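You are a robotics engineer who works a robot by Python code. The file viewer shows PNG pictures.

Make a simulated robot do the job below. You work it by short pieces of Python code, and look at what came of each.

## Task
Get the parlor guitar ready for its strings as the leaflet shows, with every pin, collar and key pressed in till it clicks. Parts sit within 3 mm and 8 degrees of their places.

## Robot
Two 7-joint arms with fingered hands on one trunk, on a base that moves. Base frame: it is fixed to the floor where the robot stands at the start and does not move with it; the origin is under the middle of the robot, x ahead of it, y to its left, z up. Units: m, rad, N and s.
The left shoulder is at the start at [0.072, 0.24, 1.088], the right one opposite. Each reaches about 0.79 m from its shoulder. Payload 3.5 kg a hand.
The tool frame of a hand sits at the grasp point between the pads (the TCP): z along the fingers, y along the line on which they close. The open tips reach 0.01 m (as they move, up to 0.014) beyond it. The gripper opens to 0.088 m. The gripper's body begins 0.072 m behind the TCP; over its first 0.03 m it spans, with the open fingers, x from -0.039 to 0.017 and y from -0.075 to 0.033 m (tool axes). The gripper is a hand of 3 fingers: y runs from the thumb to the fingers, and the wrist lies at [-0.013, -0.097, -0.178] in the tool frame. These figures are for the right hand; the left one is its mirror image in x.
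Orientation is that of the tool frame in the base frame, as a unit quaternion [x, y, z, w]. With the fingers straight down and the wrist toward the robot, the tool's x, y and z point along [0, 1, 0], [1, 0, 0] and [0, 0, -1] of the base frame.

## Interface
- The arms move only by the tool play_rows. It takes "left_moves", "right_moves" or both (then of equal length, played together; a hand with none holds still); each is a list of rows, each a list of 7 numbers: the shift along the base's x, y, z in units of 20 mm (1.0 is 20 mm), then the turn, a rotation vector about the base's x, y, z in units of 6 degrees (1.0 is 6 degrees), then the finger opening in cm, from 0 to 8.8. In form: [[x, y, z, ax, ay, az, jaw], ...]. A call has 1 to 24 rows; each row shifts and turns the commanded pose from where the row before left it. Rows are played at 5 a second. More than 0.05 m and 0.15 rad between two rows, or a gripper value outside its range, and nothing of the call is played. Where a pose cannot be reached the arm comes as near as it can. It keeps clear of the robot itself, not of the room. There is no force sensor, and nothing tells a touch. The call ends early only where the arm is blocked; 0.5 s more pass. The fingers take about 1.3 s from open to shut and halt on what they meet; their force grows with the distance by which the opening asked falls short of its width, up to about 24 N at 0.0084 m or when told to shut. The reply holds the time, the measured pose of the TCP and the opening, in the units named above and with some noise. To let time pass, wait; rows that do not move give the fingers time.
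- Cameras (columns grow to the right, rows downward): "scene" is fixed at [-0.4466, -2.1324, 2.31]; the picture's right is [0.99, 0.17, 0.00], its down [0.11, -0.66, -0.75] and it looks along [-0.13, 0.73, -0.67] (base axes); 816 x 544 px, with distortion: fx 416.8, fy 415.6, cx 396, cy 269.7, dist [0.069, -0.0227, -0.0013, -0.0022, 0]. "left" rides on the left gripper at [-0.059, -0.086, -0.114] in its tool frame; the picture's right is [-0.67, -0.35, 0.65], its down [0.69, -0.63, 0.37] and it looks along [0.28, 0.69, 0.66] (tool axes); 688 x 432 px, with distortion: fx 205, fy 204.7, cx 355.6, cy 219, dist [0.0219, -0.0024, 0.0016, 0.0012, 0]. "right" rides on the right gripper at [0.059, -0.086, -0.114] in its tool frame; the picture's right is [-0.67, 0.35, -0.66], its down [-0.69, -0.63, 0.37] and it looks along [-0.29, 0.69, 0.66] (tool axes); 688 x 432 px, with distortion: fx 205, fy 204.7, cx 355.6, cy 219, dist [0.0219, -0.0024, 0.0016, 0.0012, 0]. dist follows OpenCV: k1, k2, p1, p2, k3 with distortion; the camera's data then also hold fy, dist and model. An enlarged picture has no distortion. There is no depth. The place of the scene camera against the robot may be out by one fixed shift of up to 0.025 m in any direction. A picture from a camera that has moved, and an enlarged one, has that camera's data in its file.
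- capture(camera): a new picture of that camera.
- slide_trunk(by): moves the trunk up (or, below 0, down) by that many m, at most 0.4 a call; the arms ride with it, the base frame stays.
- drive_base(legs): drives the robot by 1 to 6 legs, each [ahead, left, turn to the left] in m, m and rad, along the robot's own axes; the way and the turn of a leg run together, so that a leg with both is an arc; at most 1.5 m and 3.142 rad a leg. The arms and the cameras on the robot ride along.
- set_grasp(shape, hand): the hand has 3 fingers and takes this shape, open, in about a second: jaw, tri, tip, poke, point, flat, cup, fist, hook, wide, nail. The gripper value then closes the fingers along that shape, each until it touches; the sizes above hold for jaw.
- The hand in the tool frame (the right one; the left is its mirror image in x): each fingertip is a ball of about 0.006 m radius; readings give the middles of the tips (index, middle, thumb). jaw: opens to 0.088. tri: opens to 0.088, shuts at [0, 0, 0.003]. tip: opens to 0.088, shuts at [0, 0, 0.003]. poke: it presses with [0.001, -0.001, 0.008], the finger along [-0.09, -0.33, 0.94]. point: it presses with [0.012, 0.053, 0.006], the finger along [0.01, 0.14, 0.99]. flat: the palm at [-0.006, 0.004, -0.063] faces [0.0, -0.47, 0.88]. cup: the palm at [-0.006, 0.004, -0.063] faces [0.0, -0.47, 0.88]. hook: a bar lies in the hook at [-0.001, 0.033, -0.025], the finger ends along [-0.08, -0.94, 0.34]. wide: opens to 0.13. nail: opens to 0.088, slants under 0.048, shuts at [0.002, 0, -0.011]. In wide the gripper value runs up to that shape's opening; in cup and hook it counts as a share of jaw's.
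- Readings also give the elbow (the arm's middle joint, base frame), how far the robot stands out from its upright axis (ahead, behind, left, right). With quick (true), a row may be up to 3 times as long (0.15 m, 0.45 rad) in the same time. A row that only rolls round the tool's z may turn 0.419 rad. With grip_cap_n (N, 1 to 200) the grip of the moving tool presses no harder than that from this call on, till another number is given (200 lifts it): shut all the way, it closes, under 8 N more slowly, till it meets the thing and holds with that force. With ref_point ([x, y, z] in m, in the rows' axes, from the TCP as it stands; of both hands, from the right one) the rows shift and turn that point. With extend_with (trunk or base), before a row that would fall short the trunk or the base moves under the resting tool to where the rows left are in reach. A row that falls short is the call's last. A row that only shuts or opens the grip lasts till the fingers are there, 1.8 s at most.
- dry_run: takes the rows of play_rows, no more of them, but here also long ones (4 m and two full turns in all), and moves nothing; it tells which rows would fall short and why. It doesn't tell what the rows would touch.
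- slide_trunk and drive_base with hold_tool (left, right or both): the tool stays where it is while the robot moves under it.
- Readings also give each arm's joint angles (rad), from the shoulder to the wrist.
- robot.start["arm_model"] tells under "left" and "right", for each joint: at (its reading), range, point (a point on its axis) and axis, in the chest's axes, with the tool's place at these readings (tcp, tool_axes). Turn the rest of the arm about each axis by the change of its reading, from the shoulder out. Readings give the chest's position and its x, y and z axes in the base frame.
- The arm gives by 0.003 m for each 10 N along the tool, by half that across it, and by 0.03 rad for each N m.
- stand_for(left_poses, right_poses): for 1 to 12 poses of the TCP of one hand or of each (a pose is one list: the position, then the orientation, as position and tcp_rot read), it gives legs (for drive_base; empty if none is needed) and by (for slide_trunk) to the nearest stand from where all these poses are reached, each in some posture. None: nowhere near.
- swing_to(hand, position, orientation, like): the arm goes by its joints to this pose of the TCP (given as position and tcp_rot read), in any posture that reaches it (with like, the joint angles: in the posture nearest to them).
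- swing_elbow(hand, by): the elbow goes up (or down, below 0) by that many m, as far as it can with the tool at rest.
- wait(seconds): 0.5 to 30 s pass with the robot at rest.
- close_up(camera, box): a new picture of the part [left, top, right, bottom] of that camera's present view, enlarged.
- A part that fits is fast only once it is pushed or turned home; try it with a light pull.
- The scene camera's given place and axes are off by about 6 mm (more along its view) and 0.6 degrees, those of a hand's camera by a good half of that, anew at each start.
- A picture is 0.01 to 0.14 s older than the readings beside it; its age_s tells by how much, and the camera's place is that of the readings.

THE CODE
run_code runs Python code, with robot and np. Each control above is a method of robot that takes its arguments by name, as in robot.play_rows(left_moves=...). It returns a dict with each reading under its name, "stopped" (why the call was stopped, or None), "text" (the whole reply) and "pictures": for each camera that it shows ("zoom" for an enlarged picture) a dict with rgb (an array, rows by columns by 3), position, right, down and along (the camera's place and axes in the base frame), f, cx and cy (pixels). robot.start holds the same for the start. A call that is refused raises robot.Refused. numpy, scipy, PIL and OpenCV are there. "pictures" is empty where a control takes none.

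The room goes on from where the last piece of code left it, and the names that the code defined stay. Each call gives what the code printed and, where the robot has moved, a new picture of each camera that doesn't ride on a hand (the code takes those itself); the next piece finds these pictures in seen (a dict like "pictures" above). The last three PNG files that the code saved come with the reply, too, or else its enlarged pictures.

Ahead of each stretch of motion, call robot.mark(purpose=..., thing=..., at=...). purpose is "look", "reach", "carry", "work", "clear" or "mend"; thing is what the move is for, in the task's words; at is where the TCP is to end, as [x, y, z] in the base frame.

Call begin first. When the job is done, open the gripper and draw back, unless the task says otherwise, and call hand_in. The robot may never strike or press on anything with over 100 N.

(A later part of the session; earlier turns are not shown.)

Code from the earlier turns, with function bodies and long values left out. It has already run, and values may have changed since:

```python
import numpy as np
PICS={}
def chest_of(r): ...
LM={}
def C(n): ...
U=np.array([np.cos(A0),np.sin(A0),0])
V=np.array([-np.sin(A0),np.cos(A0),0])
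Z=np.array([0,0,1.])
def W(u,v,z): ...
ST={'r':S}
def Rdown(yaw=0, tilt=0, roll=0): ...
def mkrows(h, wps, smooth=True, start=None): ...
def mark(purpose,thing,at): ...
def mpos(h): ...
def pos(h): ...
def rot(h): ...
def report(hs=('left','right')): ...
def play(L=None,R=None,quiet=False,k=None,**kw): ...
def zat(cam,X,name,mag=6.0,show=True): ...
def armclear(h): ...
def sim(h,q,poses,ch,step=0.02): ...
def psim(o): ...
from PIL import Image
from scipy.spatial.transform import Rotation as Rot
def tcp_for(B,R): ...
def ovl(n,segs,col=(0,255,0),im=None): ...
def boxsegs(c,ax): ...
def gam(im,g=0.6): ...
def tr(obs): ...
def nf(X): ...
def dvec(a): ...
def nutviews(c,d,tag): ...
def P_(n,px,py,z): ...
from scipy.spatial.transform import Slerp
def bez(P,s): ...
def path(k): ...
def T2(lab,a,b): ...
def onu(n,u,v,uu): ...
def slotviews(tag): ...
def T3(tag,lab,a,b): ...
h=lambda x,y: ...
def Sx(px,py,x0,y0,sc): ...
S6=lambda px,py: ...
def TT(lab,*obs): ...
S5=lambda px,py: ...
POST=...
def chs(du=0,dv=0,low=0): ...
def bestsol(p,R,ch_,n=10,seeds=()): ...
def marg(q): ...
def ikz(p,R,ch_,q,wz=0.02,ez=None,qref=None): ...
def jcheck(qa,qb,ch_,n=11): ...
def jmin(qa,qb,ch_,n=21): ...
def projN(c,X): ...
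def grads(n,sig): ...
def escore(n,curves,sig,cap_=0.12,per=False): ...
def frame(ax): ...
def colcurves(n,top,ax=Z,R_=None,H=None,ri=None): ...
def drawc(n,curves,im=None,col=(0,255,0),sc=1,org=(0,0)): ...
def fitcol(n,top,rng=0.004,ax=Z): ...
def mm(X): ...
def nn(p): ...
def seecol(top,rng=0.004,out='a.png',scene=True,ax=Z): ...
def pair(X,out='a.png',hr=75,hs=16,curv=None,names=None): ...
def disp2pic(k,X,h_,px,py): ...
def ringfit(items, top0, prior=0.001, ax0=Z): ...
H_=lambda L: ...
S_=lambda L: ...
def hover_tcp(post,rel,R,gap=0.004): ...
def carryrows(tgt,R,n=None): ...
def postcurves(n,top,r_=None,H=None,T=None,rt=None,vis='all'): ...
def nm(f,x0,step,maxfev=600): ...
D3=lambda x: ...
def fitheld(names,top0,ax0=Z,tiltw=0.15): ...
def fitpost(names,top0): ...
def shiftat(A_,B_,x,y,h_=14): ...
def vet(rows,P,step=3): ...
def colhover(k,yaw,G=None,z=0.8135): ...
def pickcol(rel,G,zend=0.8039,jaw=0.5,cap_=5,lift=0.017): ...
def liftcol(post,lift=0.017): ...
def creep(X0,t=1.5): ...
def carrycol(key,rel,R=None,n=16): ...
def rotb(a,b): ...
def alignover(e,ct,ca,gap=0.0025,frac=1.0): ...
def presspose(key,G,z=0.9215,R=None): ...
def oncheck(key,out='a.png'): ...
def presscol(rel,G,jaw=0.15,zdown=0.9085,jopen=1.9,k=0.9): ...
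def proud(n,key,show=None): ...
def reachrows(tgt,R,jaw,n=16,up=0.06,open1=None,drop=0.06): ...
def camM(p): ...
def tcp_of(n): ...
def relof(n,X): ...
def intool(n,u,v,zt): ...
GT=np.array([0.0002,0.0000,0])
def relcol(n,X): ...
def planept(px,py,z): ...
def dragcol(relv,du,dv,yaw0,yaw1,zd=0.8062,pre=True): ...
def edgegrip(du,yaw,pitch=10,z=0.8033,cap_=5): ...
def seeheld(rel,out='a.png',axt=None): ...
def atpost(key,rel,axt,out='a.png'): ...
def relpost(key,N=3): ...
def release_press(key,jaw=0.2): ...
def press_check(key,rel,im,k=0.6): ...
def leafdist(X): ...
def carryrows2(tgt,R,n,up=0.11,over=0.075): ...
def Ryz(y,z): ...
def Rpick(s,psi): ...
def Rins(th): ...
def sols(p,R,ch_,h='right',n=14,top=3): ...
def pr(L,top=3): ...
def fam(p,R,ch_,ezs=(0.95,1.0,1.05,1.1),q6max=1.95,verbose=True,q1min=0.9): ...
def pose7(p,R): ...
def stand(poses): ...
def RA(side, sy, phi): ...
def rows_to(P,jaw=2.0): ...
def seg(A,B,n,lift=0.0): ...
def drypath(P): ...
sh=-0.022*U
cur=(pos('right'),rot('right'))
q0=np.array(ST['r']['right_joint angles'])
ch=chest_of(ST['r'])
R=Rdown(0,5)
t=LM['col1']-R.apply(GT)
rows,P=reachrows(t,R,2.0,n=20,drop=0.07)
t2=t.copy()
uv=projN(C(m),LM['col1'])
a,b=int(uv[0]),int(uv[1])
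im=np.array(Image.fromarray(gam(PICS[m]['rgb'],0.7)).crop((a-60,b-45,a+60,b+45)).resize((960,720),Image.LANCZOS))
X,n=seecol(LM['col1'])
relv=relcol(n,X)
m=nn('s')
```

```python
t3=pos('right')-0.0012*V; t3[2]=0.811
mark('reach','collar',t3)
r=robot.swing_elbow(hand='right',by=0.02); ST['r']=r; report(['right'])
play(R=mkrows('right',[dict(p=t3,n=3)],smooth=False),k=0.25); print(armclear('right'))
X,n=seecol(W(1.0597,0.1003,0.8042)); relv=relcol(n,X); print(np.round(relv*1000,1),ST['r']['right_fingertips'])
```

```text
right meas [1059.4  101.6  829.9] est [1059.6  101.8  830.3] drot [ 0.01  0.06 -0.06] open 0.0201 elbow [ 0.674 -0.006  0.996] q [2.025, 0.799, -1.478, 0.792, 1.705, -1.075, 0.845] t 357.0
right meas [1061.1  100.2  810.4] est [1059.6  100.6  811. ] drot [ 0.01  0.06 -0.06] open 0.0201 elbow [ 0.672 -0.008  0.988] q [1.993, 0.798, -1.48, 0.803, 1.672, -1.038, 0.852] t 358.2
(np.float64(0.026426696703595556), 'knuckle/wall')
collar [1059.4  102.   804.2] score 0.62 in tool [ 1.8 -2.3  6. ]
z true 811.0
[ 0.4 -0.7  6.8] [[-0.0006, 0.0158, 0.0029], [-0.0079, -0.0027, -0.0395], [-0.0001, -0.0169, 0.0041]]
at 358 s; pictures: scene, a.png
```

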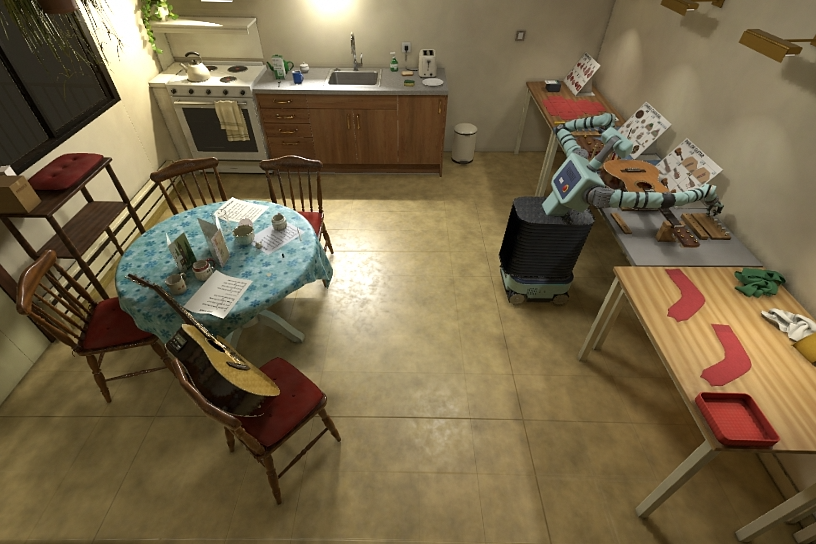

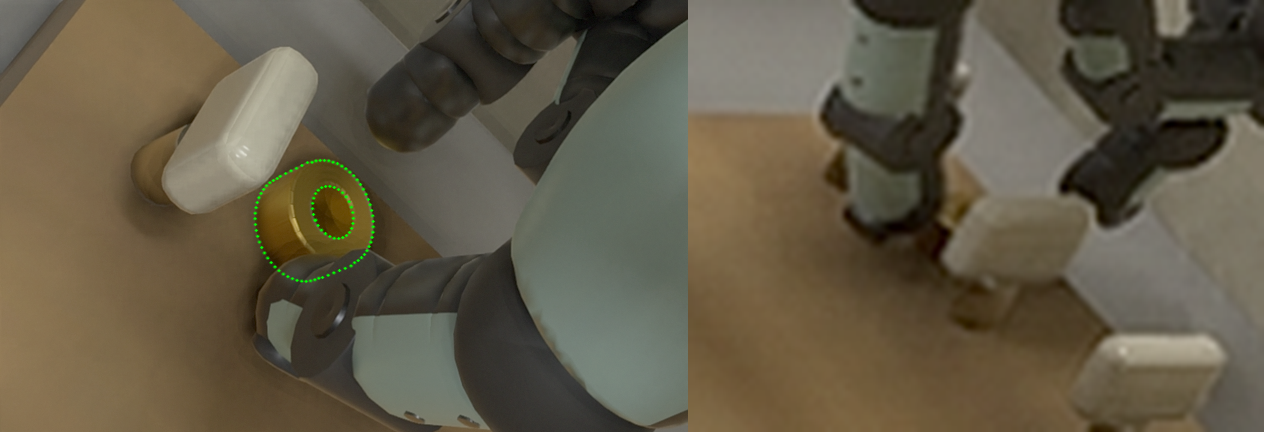

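```python
mark('work','collar',W(0.9794,0.1008,0.8064))
p1=pos('right')+0.0003*V; p1[2]=0.8064
p2=p1+(0.9800-1.0596)*U
wp=[dict(p=p1,n=2),dict(d=0*Z,jaw=1.0,n=1),dict(p=p1+0.1*(p2-p1),n=2),dict(p=p2,R=Rdown(0,3),n=8)]
play(R=mkrows('right',wp,smooth=False),k=0.3,grip_cap_n=2.5); print(ST['r']['right_fingertips'],ST['r']['right_opening'])
X,n=seecol(W(0.980,0.101,0.8042)); print(np.round(relof(n,X)*1000,1),armclear('right')); rv=relcol(n,X); print(np.round(rv*1000,1))
```

```text
right meas [981.  100.5 806.7] est [980.4 100.8 806.4] drot [-0.   -0.17 -0.08] open 0.013 elbow [ 0.64  -0.079  1.018] q [2.051, 1.077, -1.595, 1.386, 1.562, -1.101, 1.246] t 362.6
[[0.0011, 0.0097, 0.003], [-0.0086, -0.0029, -0.0441], [0.0001, -0.0118, 0.0023]] 0.013
collar [982.4 102.1 804.2] score 0.52 in tool [1.7 1.3 2.6]
[0.3 1.2 4.5] (np.float64(0.04334202779859421), 'thumb/trays')
z true 807.4
[1.  0.2 3.2]
at 363 s; pictures: scene, a.png
```

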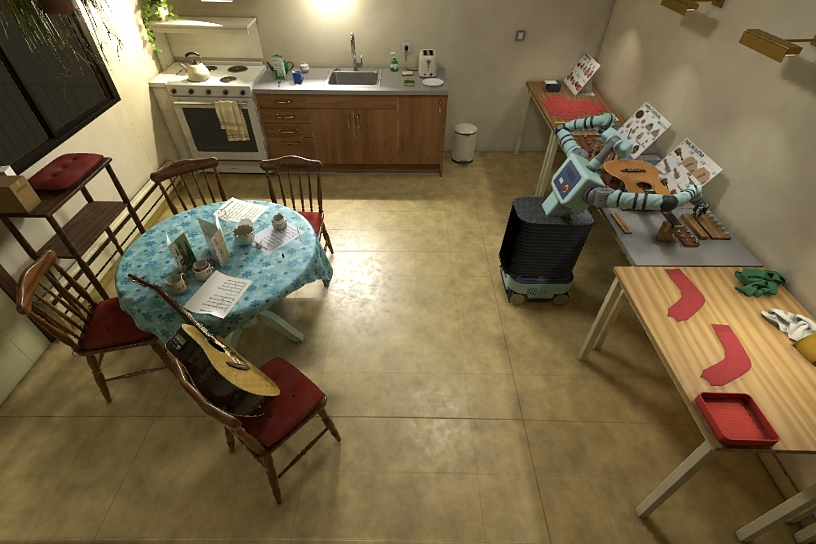

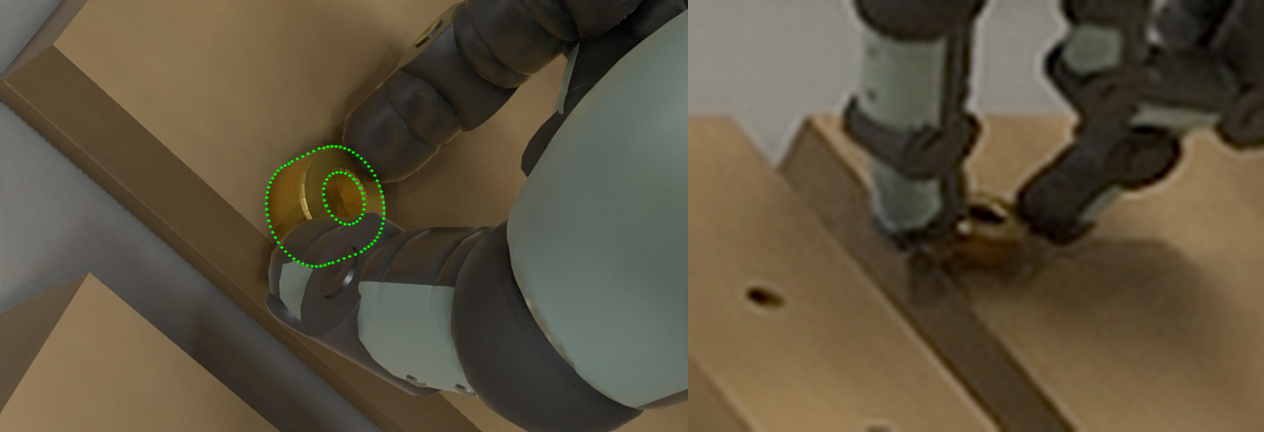

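```python
mark('reach','collar',W(0.978,0.1018,0.8036))
p0=pos('right')-0.0024*U; p1=p0+0.001*V-0.0002*U; p1[2]=0.8036
wp=[dict(p=p0,n=1),dict(d=0*Z,jaw=2.0,n=1),dict(p=p1,R=Rdown(0,10),n=2)]
play(R=mkrows('right',wp,smooth=False),k=0,grip_cap_n=5); print(ST['r']['right_fingertips'],ST['r']['right_opening'])
rel,axt=seeheld(np.array([0.0003,0.001,-0.001]),out='b.png')
```

```text
right meas [980.1 101.8 803.7] est [977.9 101.7 803.6] drot [-0.16 -0.41 -0.05] open 0.0218 elbow [ 0.629 -0.095  1.018] q [2.033, 1.124, -1.628, 1.515, 1.319, -1.019, 1.424] t 364.4
[[-0.0005, 0.0156, 0.0032], [-0.0065, -0.0028, -0.0399], [0.0002, -0.0171, 0.002]] 0.0218
held [978.7 102.4 805. ] [ 0.051 -0.021  0.998] tilt 3.2 score 0.98 tool [ 0.7  0.  -1.2]
at 364 s; pictures: scene, b.png
```

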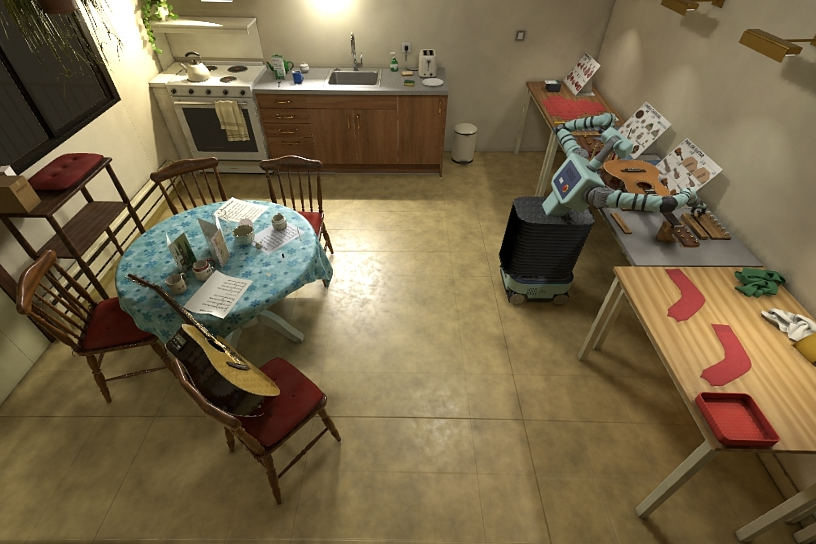

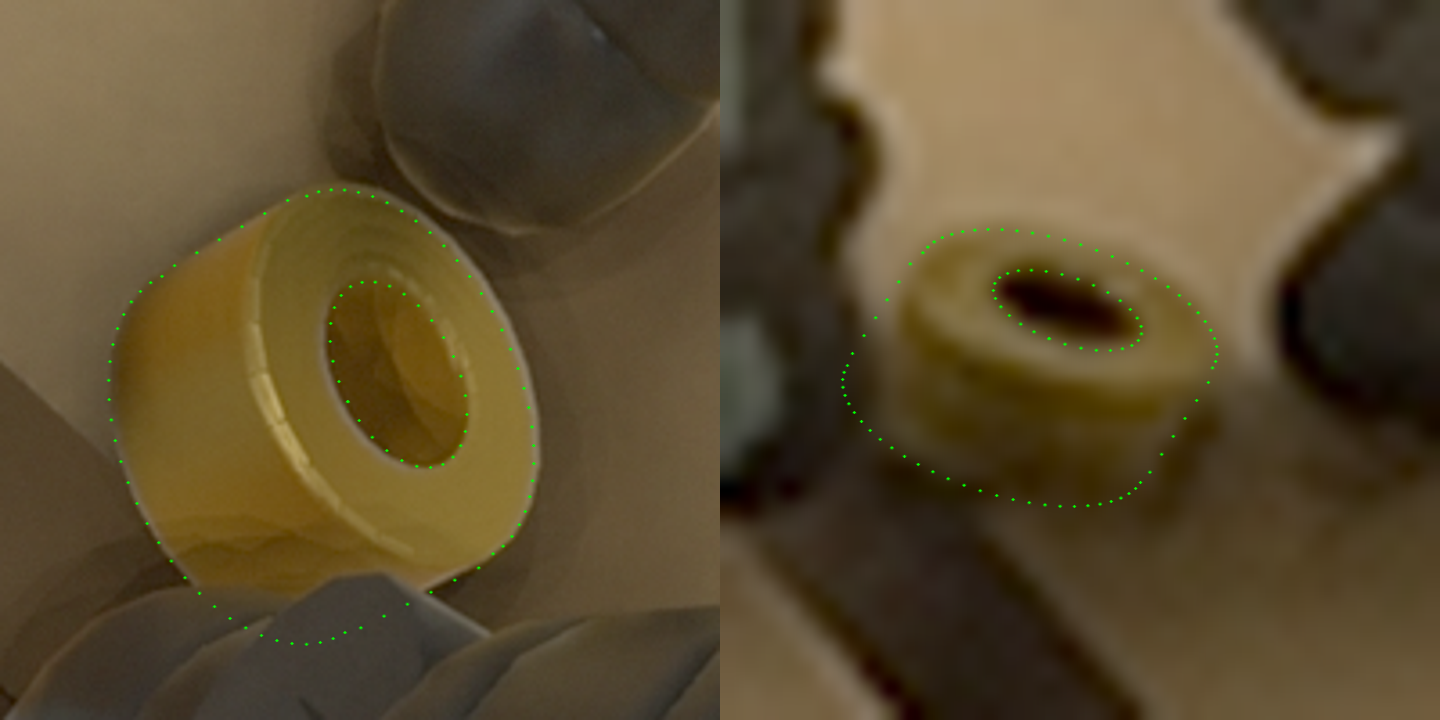

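```python
play(R=mkrows('right',[dict(d=0.0007*V,n=1),dict(d=0*Z,jaw=0.7,n=1),dict(d=0*Z,n=1)],smooth=False),k=0,grip_cap_n=5); print(ST['r']['right_fingertips'],ST['r']['right_opening'])
if ST['r']['right_opening']<0.0124:
    mark('carry','collar',POST['n2']+0.012*Z)
    play(R=mkrows('right',[dict(d=0.006*Z,n=1),dict(d=0.012*Z,n=1)],smooth=False),k=0.2)
rel,axt=seeheld(np.array([0,0.001,-0.0015])); print(ST['r']['right_opening'])
```

```text
right meas [979.2 102.  803.2] est [977.9 102.4 803.6] drot [-0.04 -0.16 -0.29] open 0.0147 elbow [ 0.631 -0.095  1.018] q [2.035, 1.121, -1.627, 1.513, 1.325, -1.023, 1.424] t 365.9
[[0.0009, 0.0104, 0.0032], [-0.0072, -0.0023, -0.0452], [0.001, -0.0113, 0.0015]] 0.0147
held [979.6 103.2 805.8] [0.041 0.005 0.999] tilt 2.3 score 0.78 tool [ 0.   0.8 -1.8]
0.0147
at 366 s; pictures: scene, a.png
```

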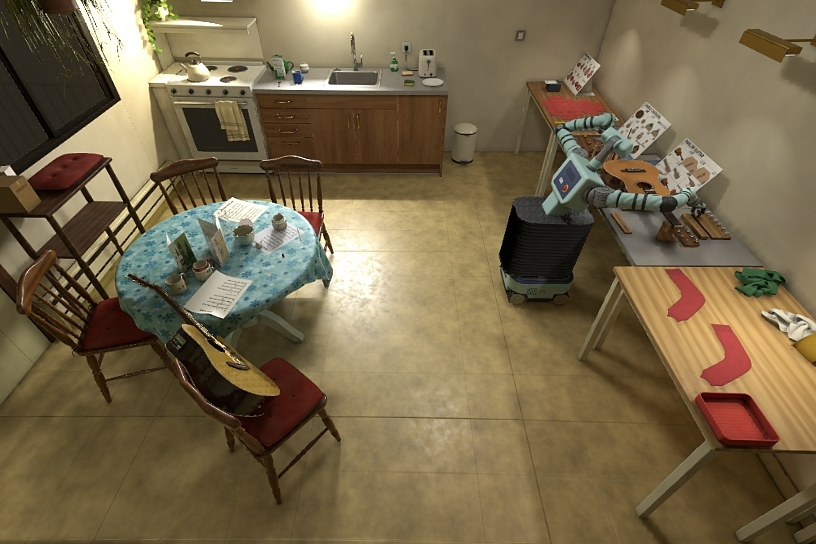

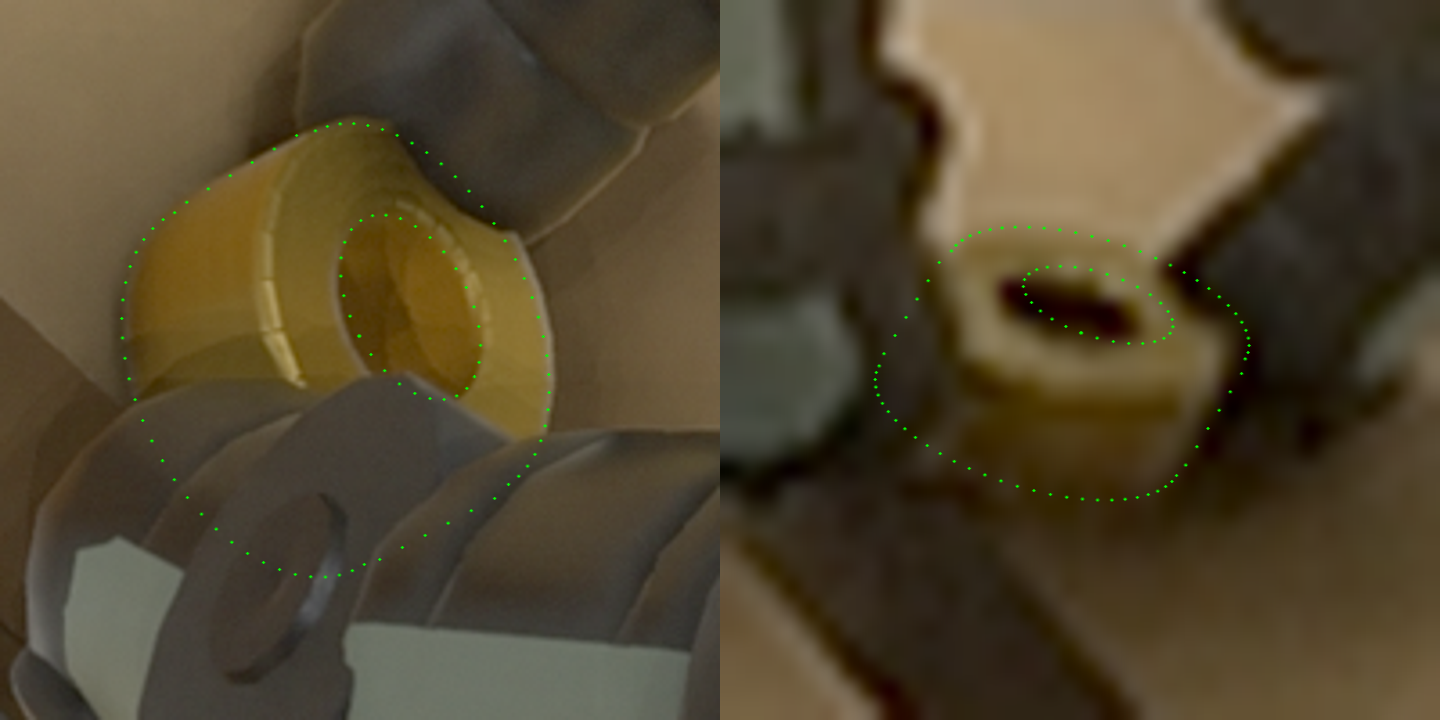

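```python
mark('carry','collar',POST['n2']+0.012*Z)
play(R=mkrows('right',[dict(d=0.006*Z,n=1),dict(d=0.012*Z,n=1)],smooth=False),k=0.2)
rel,axt=seeheld(np.array([0,0.001,-0.0015])); print(ST['r']['right_opening'],ST['r']['right_fingertips'])
R=Rdown(0,11); tgt=hover_tcp(POST['n2'],np.array([0.0003,0.0006,-0.0014]),R)
rows,P=carryrows2(tgt,R,20); ok=vet(rows,P,4)
```

```text
right meas [980.2 101.3 819.9] est [977.9 102.4 821.6] drot [-0.04 -0.16 -0.29] open 0.0147 elbow [ 0.63  -0.091  1.027] q [2.061, 1.131, -1.614, 1.508, 1.374, -1.049, 1.393] t 366.7
held [982.  100.4 822.7] [0.035 0.019 0.999] tilt 2.3 score 0.76 tool [-0.8  2.1 -0.3]
0.0147 [[0.0009, 0.0104, 0.0032], [-0.0065, -0.003, -0.0485], [0.001, -0.0113, 0.0015]]
  err   0.2 clr   36 cam/body0      margin 0.87 minq6 1.06 q [ 2.1   1.15 -1.61  1.51  1.43 -1.08  1.36] elbow [ 0.63 -0.1   1.03]
  err   0.0 clr   50 cam/body0      margin 0.77 minq6 1.10 q [ 2.2   1.4  -1.57  1.69  1.59 -1.17  1.26] elbow [ 0.57 -0.15  1.06]
  err   0.0 clr   92 thumb/neck     margin 0.66 minq6 1.18 q [ 2.25  1.79 -1.53  1.85  1.79 -1.22  0.99] elbow [ 0.47 -0.21  1.05]
  err   0.0 clr   73 thumb/head     margin 0.42 minq6 1.22 q [ 2.28  2.14 -1.52  1.85  2.03 -1.25  0.6 ] elbow [ 0.37 -0.23  1.03]
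  err   0.0 clr   58 thumb/head     margin 0.22 minq6 1.24 q [ 2.31  2.34 -1.6   1.77  2.17 -1.25  0.27] elbow [ 0.31 -0.22  1.01]
  err   0.2 clr   41 thumb/head     margin 0.18 minq6 1.20 q [ 2.32  2.38 -1.66  1.78  2.16 -1.2   0.2 ] elbow [ 0.3  -0.22  1.  ]
max step 36.284568969342985 0.06346414673451956
every row is in reach
at 367 s; pictures: scene, a.png
```

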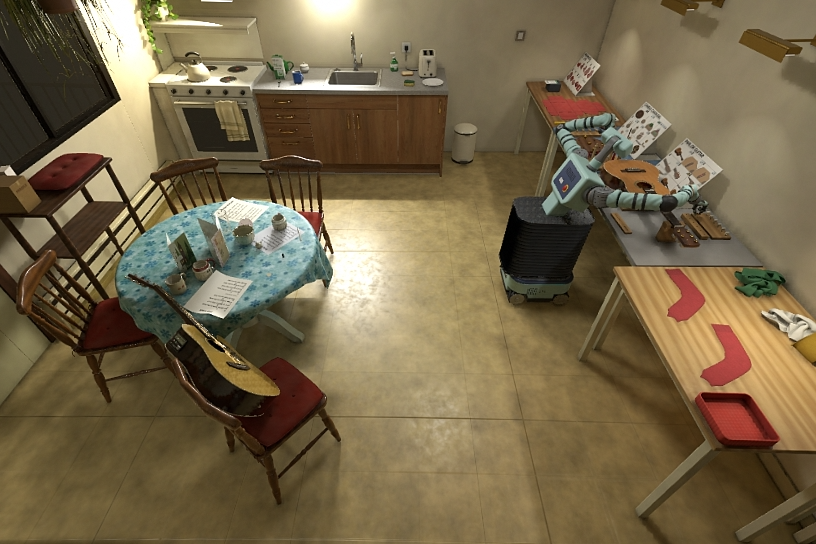

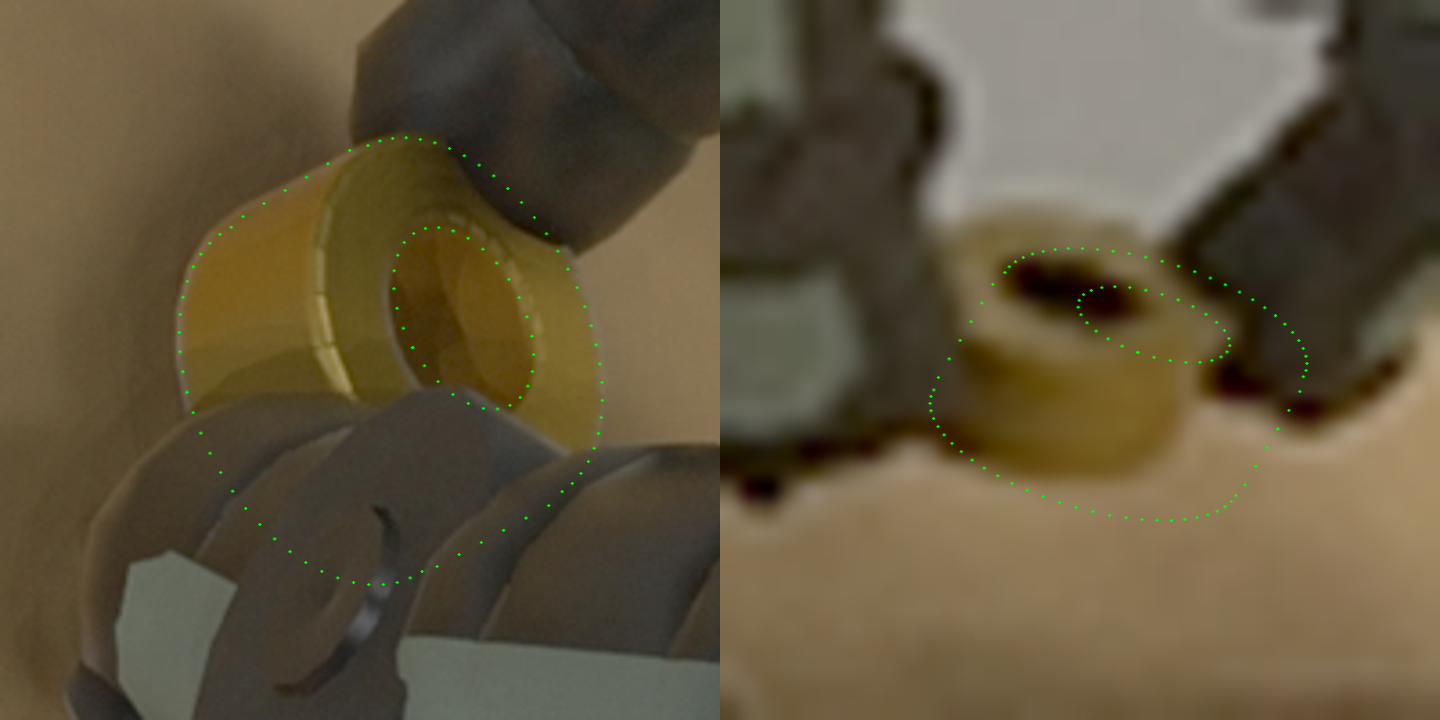

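```python
rel=np.array([0.0003,0.0004,-0.0018])
mark('carry','collar',tgt)
play(R=rows); print(ST['r']['right_opening'],armclear('right'))
res=atpost('n2',rel,axt)
```

```text
right meas [ 701.3 -267.6  926.9] est [ 700.1 -267.5  926.7] drot [ 0.12 -0.08 -0.1 ] open 0.0147 elbow [ 0.302 -0.221  0.999] q [2.314, 2.382, -1.646, 1.766, 2.171, -1.21, 0.195] t 371.6
0.0147 (np.float64(0.04241045204865461), 'thumb/head')
collar [ 704.5 -268.3  928.4] [-0.039  0.036  0.999] 0.84 tool [-1.   2.3 -0. ]
post [ 702.9 -267.1  916.6] 1.12
post top - collar bottom centre [-1.8  1.4 -4.3]
at 372 s; pictures: scene, a.png
```

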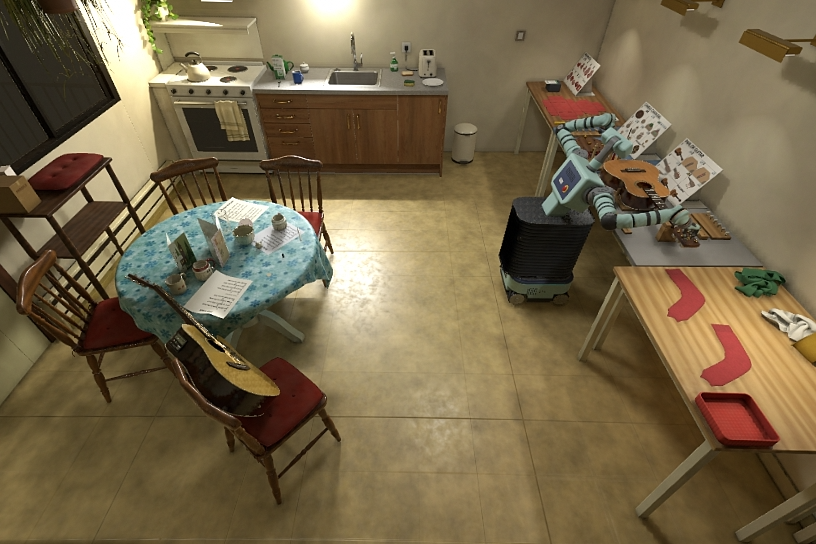

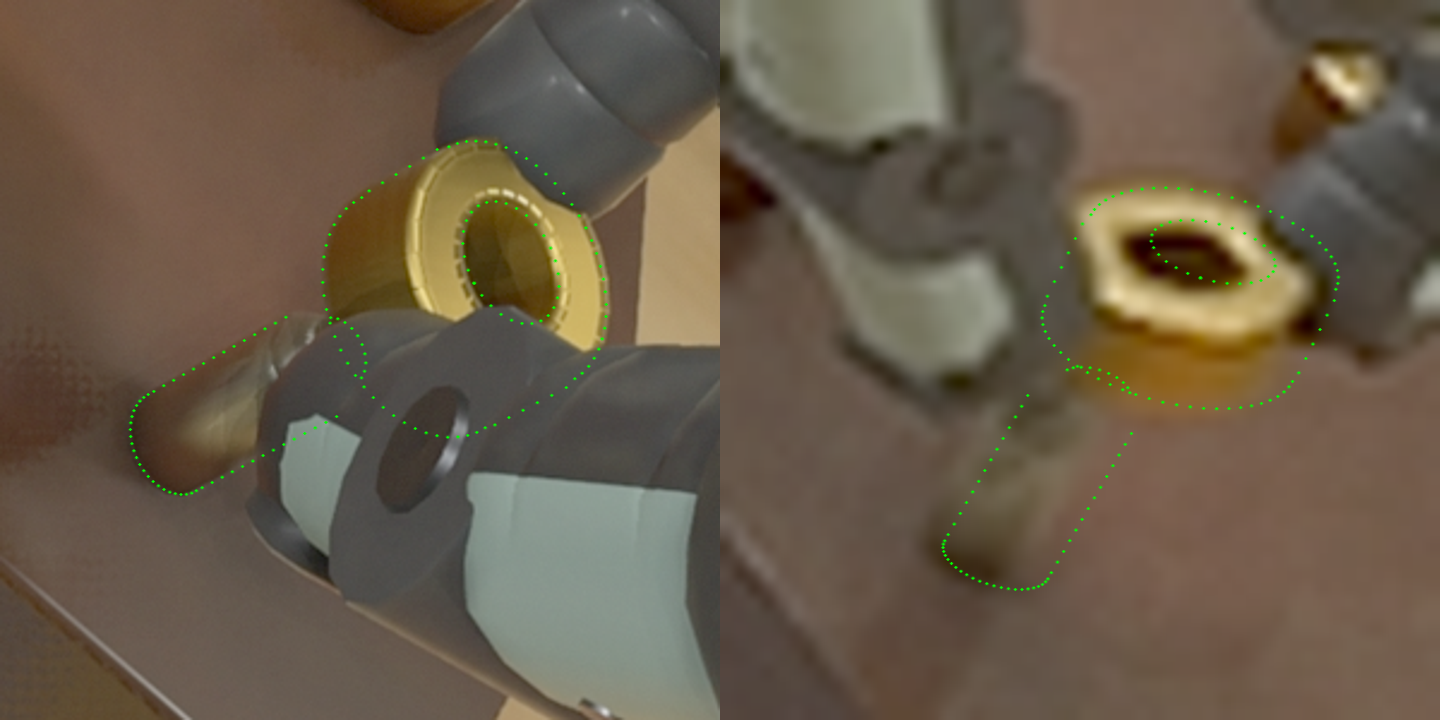

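```python
play(R=mkrows('right',[dict(d=0.0012*V-0.0015*U-0.002*Z,n=1),dict(d=-0.0105*Z,n=4)],smooth=False),k=0.0)
res=atpost('n2',rel,axt)
```

```text
right meas [ 700.4 -266.2  914.6] est [ 699.4 -266.4  914.3] drot [ 0.03 -0.02 -0.03] open 0.0147 elbow [ 0.298 -0.216  0.995] q [2.307, 2.402, -1.674, 1.794, 2.152, -1.168, 0.183] t 372.8
collar [ 699.5 -266.5  918.2] [0.038 0.263 0.964] 0.78 tool [ 0.3  1.2 -2.6]
post [ 699.1 -268.3  917.6] 1.21
post top - collar bottom centre [-0.1  0.2  6.5]
at 373 s; pictures: scene, a.png
```

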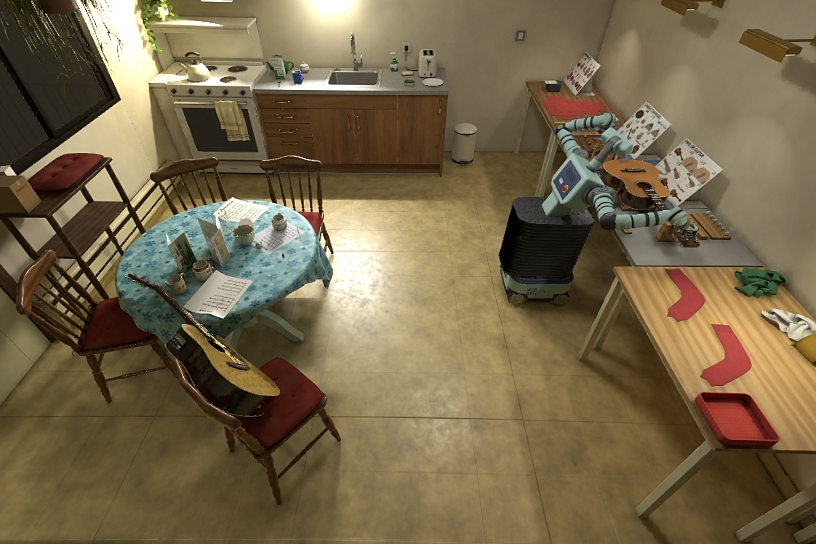

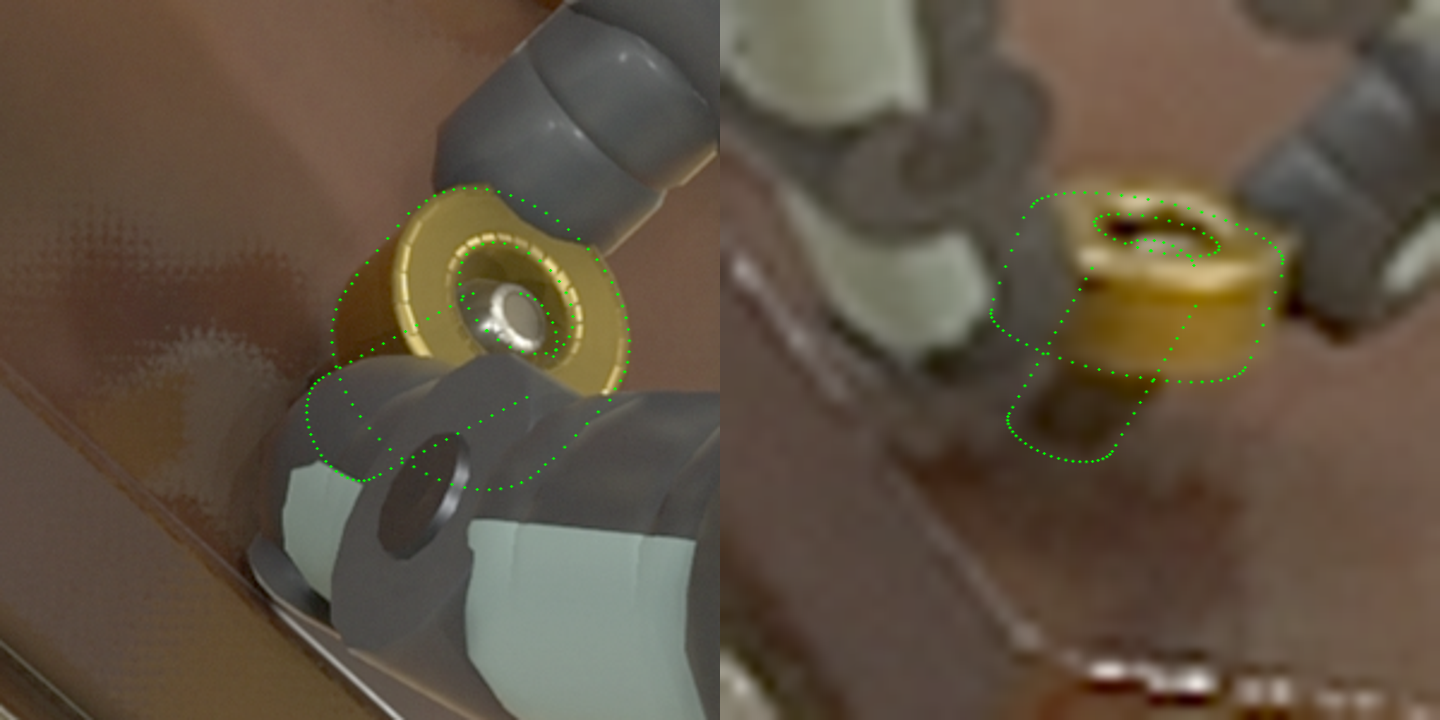

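```python
play(R=mkrows('right',[dict(d=-0.0014*V,n=1),dict(d=-0.0025*Z,n=1)],smooth=False),k=0.0)
res=atpost('n2',rel,axt)
```

```text
right meas [ 700.  -268.   912.1] est [ 699.4 -267.8  911.8] drot [ 0.03 -0.02 -0.03] open 0.0148 elbow [ 0.298 -0.216  0.995] q [2.309, 2.402, -1.682, 1.791, 2.152, -1.161, 0.173] t 373.6
collar [ 701.2 -266.6  915.7] [-0.009  0.106  0.994] 0.78 tool [ 0.1  1.4 -2. ]
post [ 698.5 -267.   917.8] 1.11
post top - collar bottom centre [-2.8  0.4  9.5]
at 374 s; pictures: scene, a.png
```

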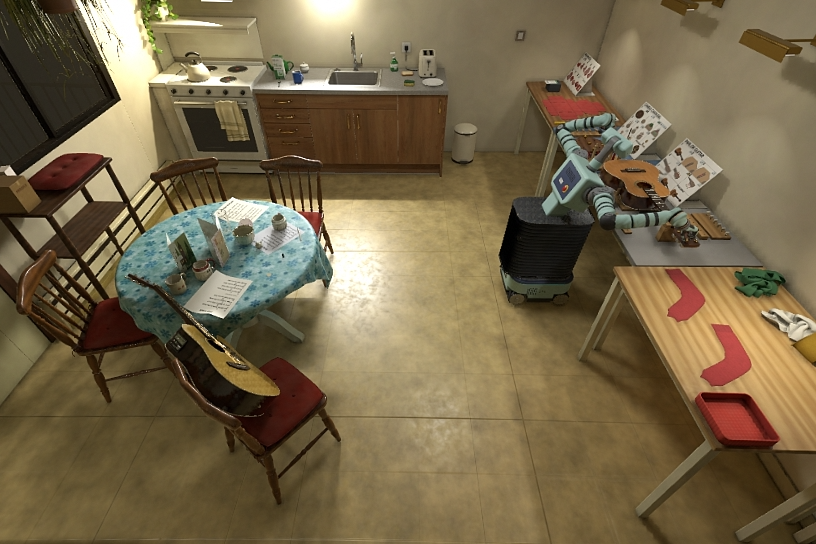

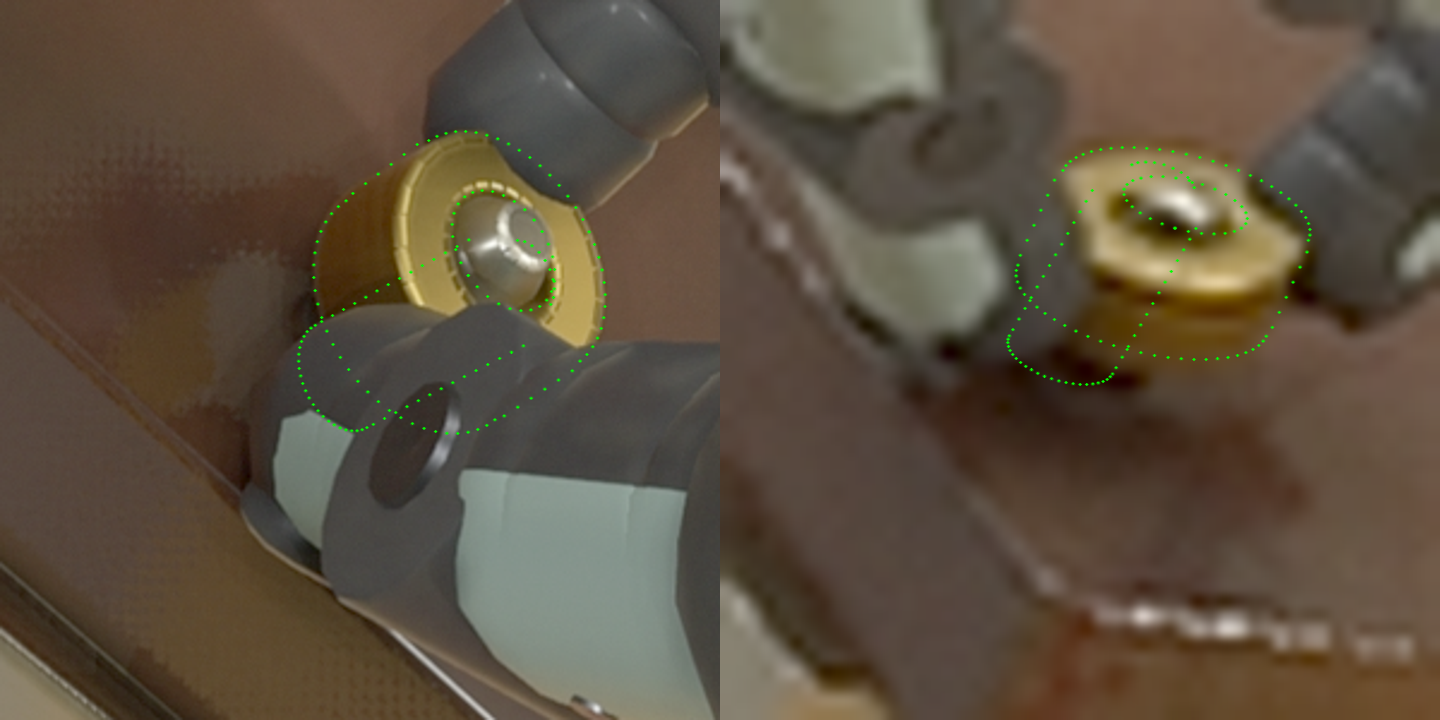

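```python
rel,im=release_press('n2')
if abs(rel[0])<0.002 and abs(rel[1])<0.0025: press_check('n2',rel,im)
```

```text
right meas [ 699.9 -267.4  921.4] est [ 700.4 -267.4  921.5] drot [ 0.16 -0.01  0.01] open 0.0185 elbow [ 0.333 -0.221  1.02 ] q [2.215, 2.269, -1.567, 1.669, 2.262, -1.424, 0.295] t 375.3
[[-0.5  0.6 10.9]]
r459 n2 proud [5.44 0.25] 0.45 0.36
right meas [ 700.2 -264.9  918.3] est [ 700.6 -267.8  908.5] drot [ 0.09 -0.5   0.01] open 0.0055 elbow [ 0.33  -0.221  1.018] q [2.21, 2.274, -1.588, 1.681, 2.248, -1.381, 0.278] t 377.3
pressed: give 9.8 0.0055 [[0.0021, 0.0035, 0.0026], [-0.0073, -0.0029, -0.0462], [-0.0006, -0.0059, 0.0013]]
right meas [ 699.3 -268.4  927.6] est [ 700.6 -267.8  924.5] drot [-0.12 -0.07  0.01] open 0.0097 elbow [ 0.333 -0.223  1.016] q [2.246, 2.265, -1.576, 1.665, 2.258, -1.447, 0.307] t 378.2
r461 n2 proud [ 5.64 -1.53] 0.51 0.35
at 378 s; pictures: scene, x.png, b.png
```

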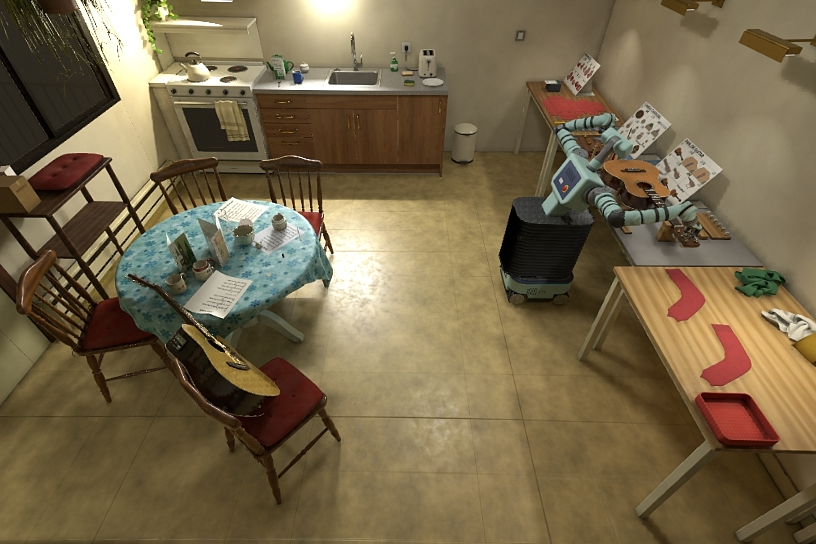

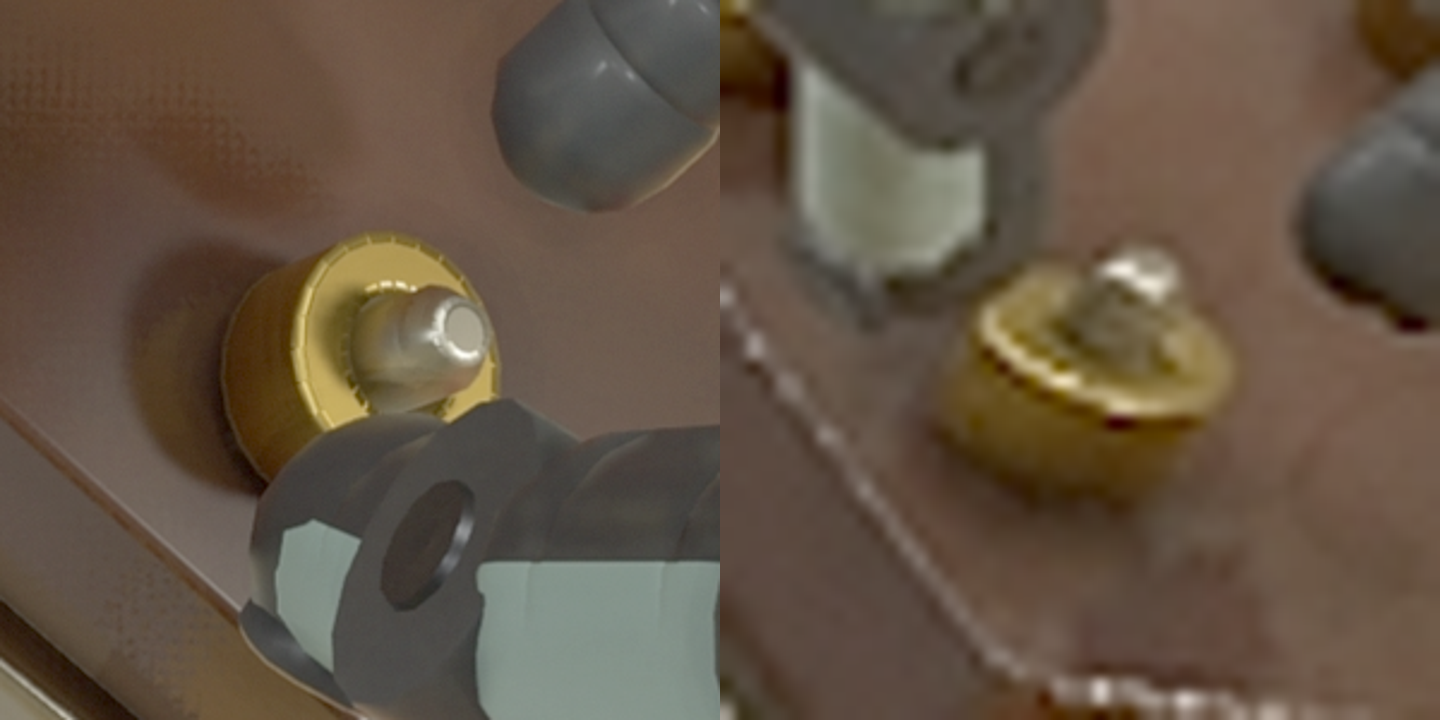

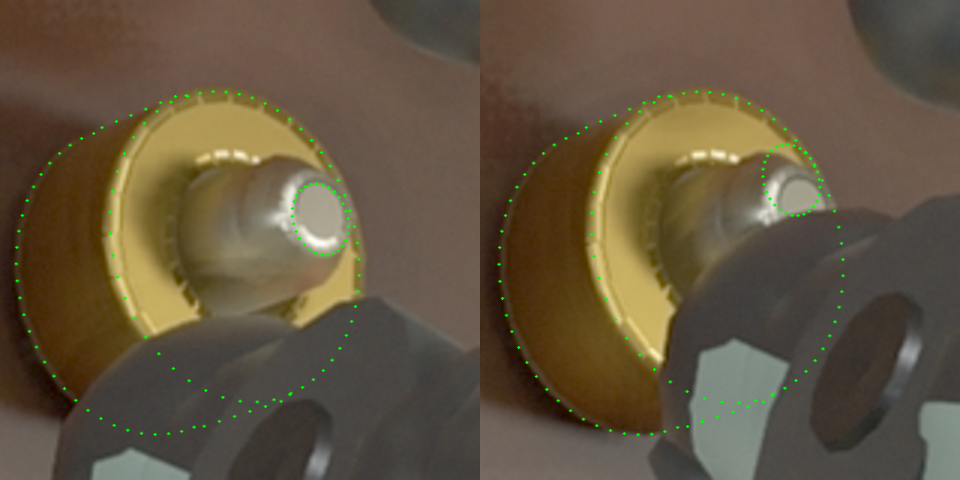

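```python
t,R=presspose('n2',GT,z=0.9235)
mark('mend','collar',t)
play(R=mkrows('right',[dict(p=t,R=R,jaw=0.5,n=1)],smooth=False),k=0.2,grip_cap_n=5); print(ST['r']['right_fingertips'])
rel=oncheck('n2'); n=[k for k in PICS if k.startswith('r')][-1]
ct,ca,s=fitheld((n,[k for k in PICS if k.startswith('s')][-1]),POST['n2']-0.0062*Z,tiltw=3); print(np.round(relof(n,ct)*1000,1))
```

```text
right meas [ 700.8 -268.1  924. ] est [ 700.4 -267.4  923.5] drot [ 0.07 -0.09  0.01] open 0.0097 elbow [ 0.333 -0.223  1.016] q [2.244, 2.267, -1.581, 1.667, 2.257, -1.44, 0.302] t 379.1
[[0.0007, 0.0085, 0.0028], [-0.0066, -0.0027, -0.0395], [0.0005, -0.009, 0.0021]]
collar [ 700.9 -266.6  910.7] [-0.02   0.043  0.999] 0.8 post proud by 5.2 in tool [ 1.5  0.1 13.3]
[-0.3  0.8 13.4]
at 379 s; pictures: scene, a.png
```

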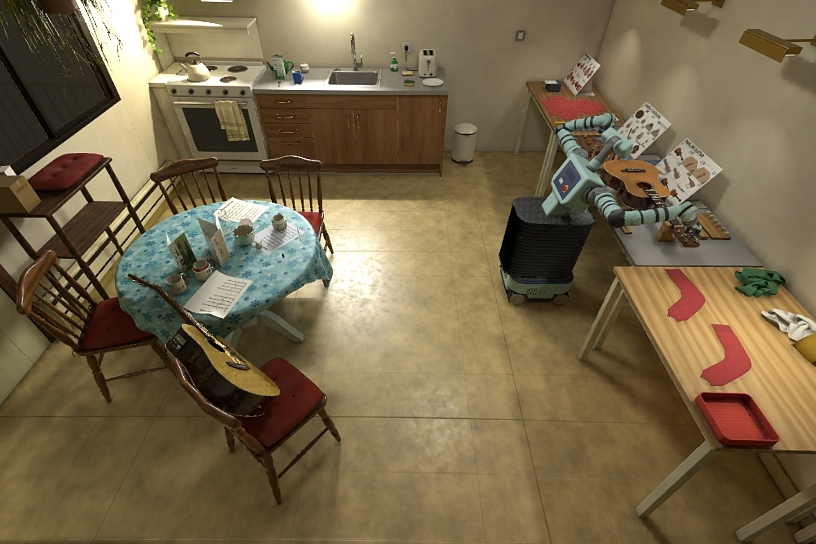

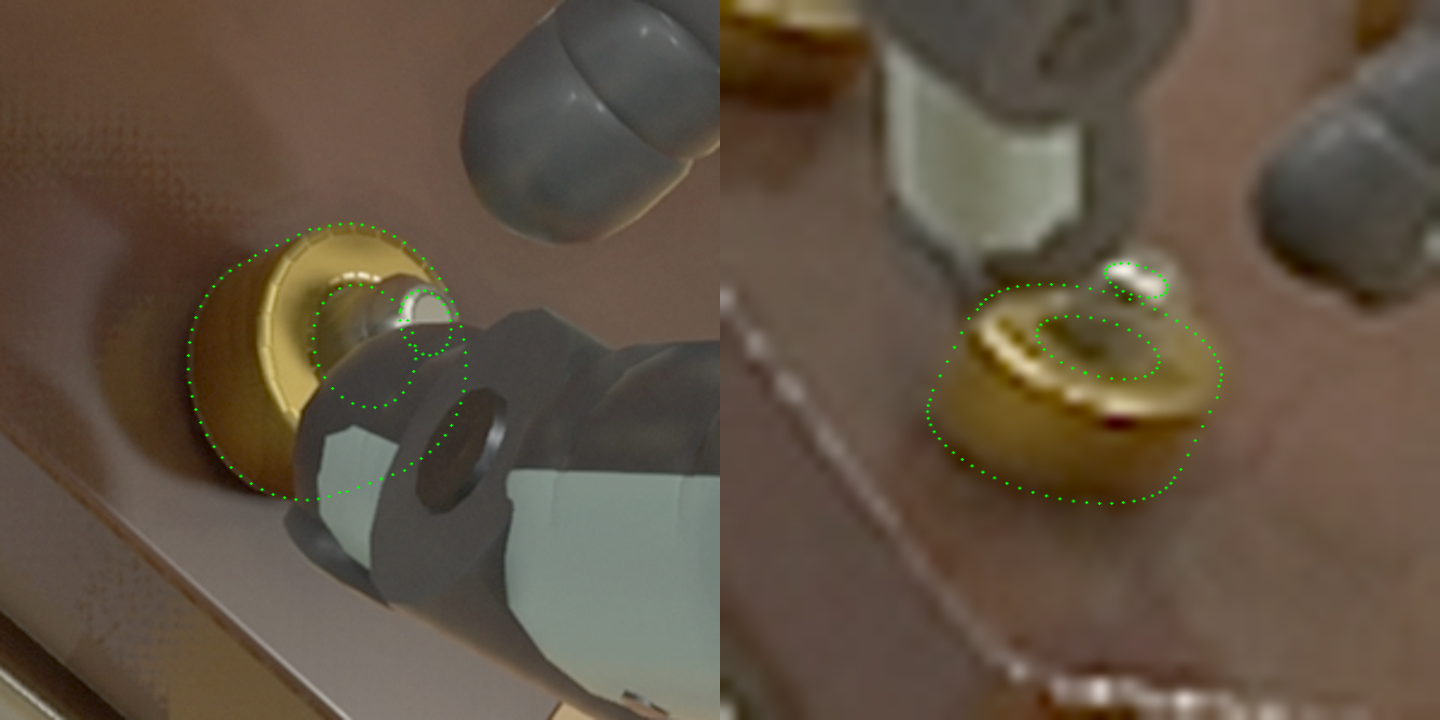

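```python
n0=[k for k in PICS if k.startswith('r')][-1]
z0=pos('right')[2]
mark('work','collar',pos('right')-0.015*Z)
rows=mkrows('right',[dict(d=0.0007*U-0.0002*V+(0.9185-z0)*Z,n=2),dict(d=-0.003*Z,jaw=0.15,n=1),dict(d=-0.007*Z,n=2),dict(d=0*Z,n=1)],smooth=False)
play(R=rows,k=0,grip_cap_n=5); print('give',round(1000*(mpos('right')[2]-pos('right')[2]),1),ST['r']['right_opening'],ST['r']['right_fingertips'])
mark('clear','collar',pos('right')+0.016*Z)
play(R=mkrows('right',[dict(d=0.009*Z,n=1),dict(d=0.007*Z,jaw=1.9,n=1),dict(d=0*Z,n=1)],smooth=False),k=0.3); print(ST['r']['right_fingertips'])
n=nn('r'); zat('right',POST['n2']-0.007*Z,n,mag=6,show=False)
Image.fromarray(np.hstack([proud('r459','n2'),proud(n,'n2')])).save('b.png')
```

```text
right meas [ 702.  -265.2  916.2] est [ 701.2 -267.7  908.5] drot [ 0.02 -0.55  0.01] open 0.0026 elbow [ 0.331 -0.223  1.019] q [2.234, 2.271, -1.609, 1.682, 2.236, -1.386, 0.284] t 380.4
give 7.7 0.0026 [[0.0012, 0.0047, 0.003], [-0.0071, -0.0022, -0.0458], [0.0002, -0.008, 0.0023]]
right meas [ 703.  -267.   923.7] est [ 701.2 -267.7  924.5] drot [ 0.22 -0.08 -0.08] open 0.0167 elbow [ 0.334 -0.223  1.018] q [2.227, 2.262, -1.571, 1.665, 2.258, -1.431, 0.302] t 381.5
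[[0.0011, 0.0131, 0.0028], [-0.007, -0.0026, -0.0435], [-0.0003, -0.0151, 0.0019]]
r459 n2 proud [5.44 0.25] 0.45 0.36
r464 n2 proud [ 6.18 -0.44] 0.41 0.28
at 381 s; pictures: scene, b.png
```

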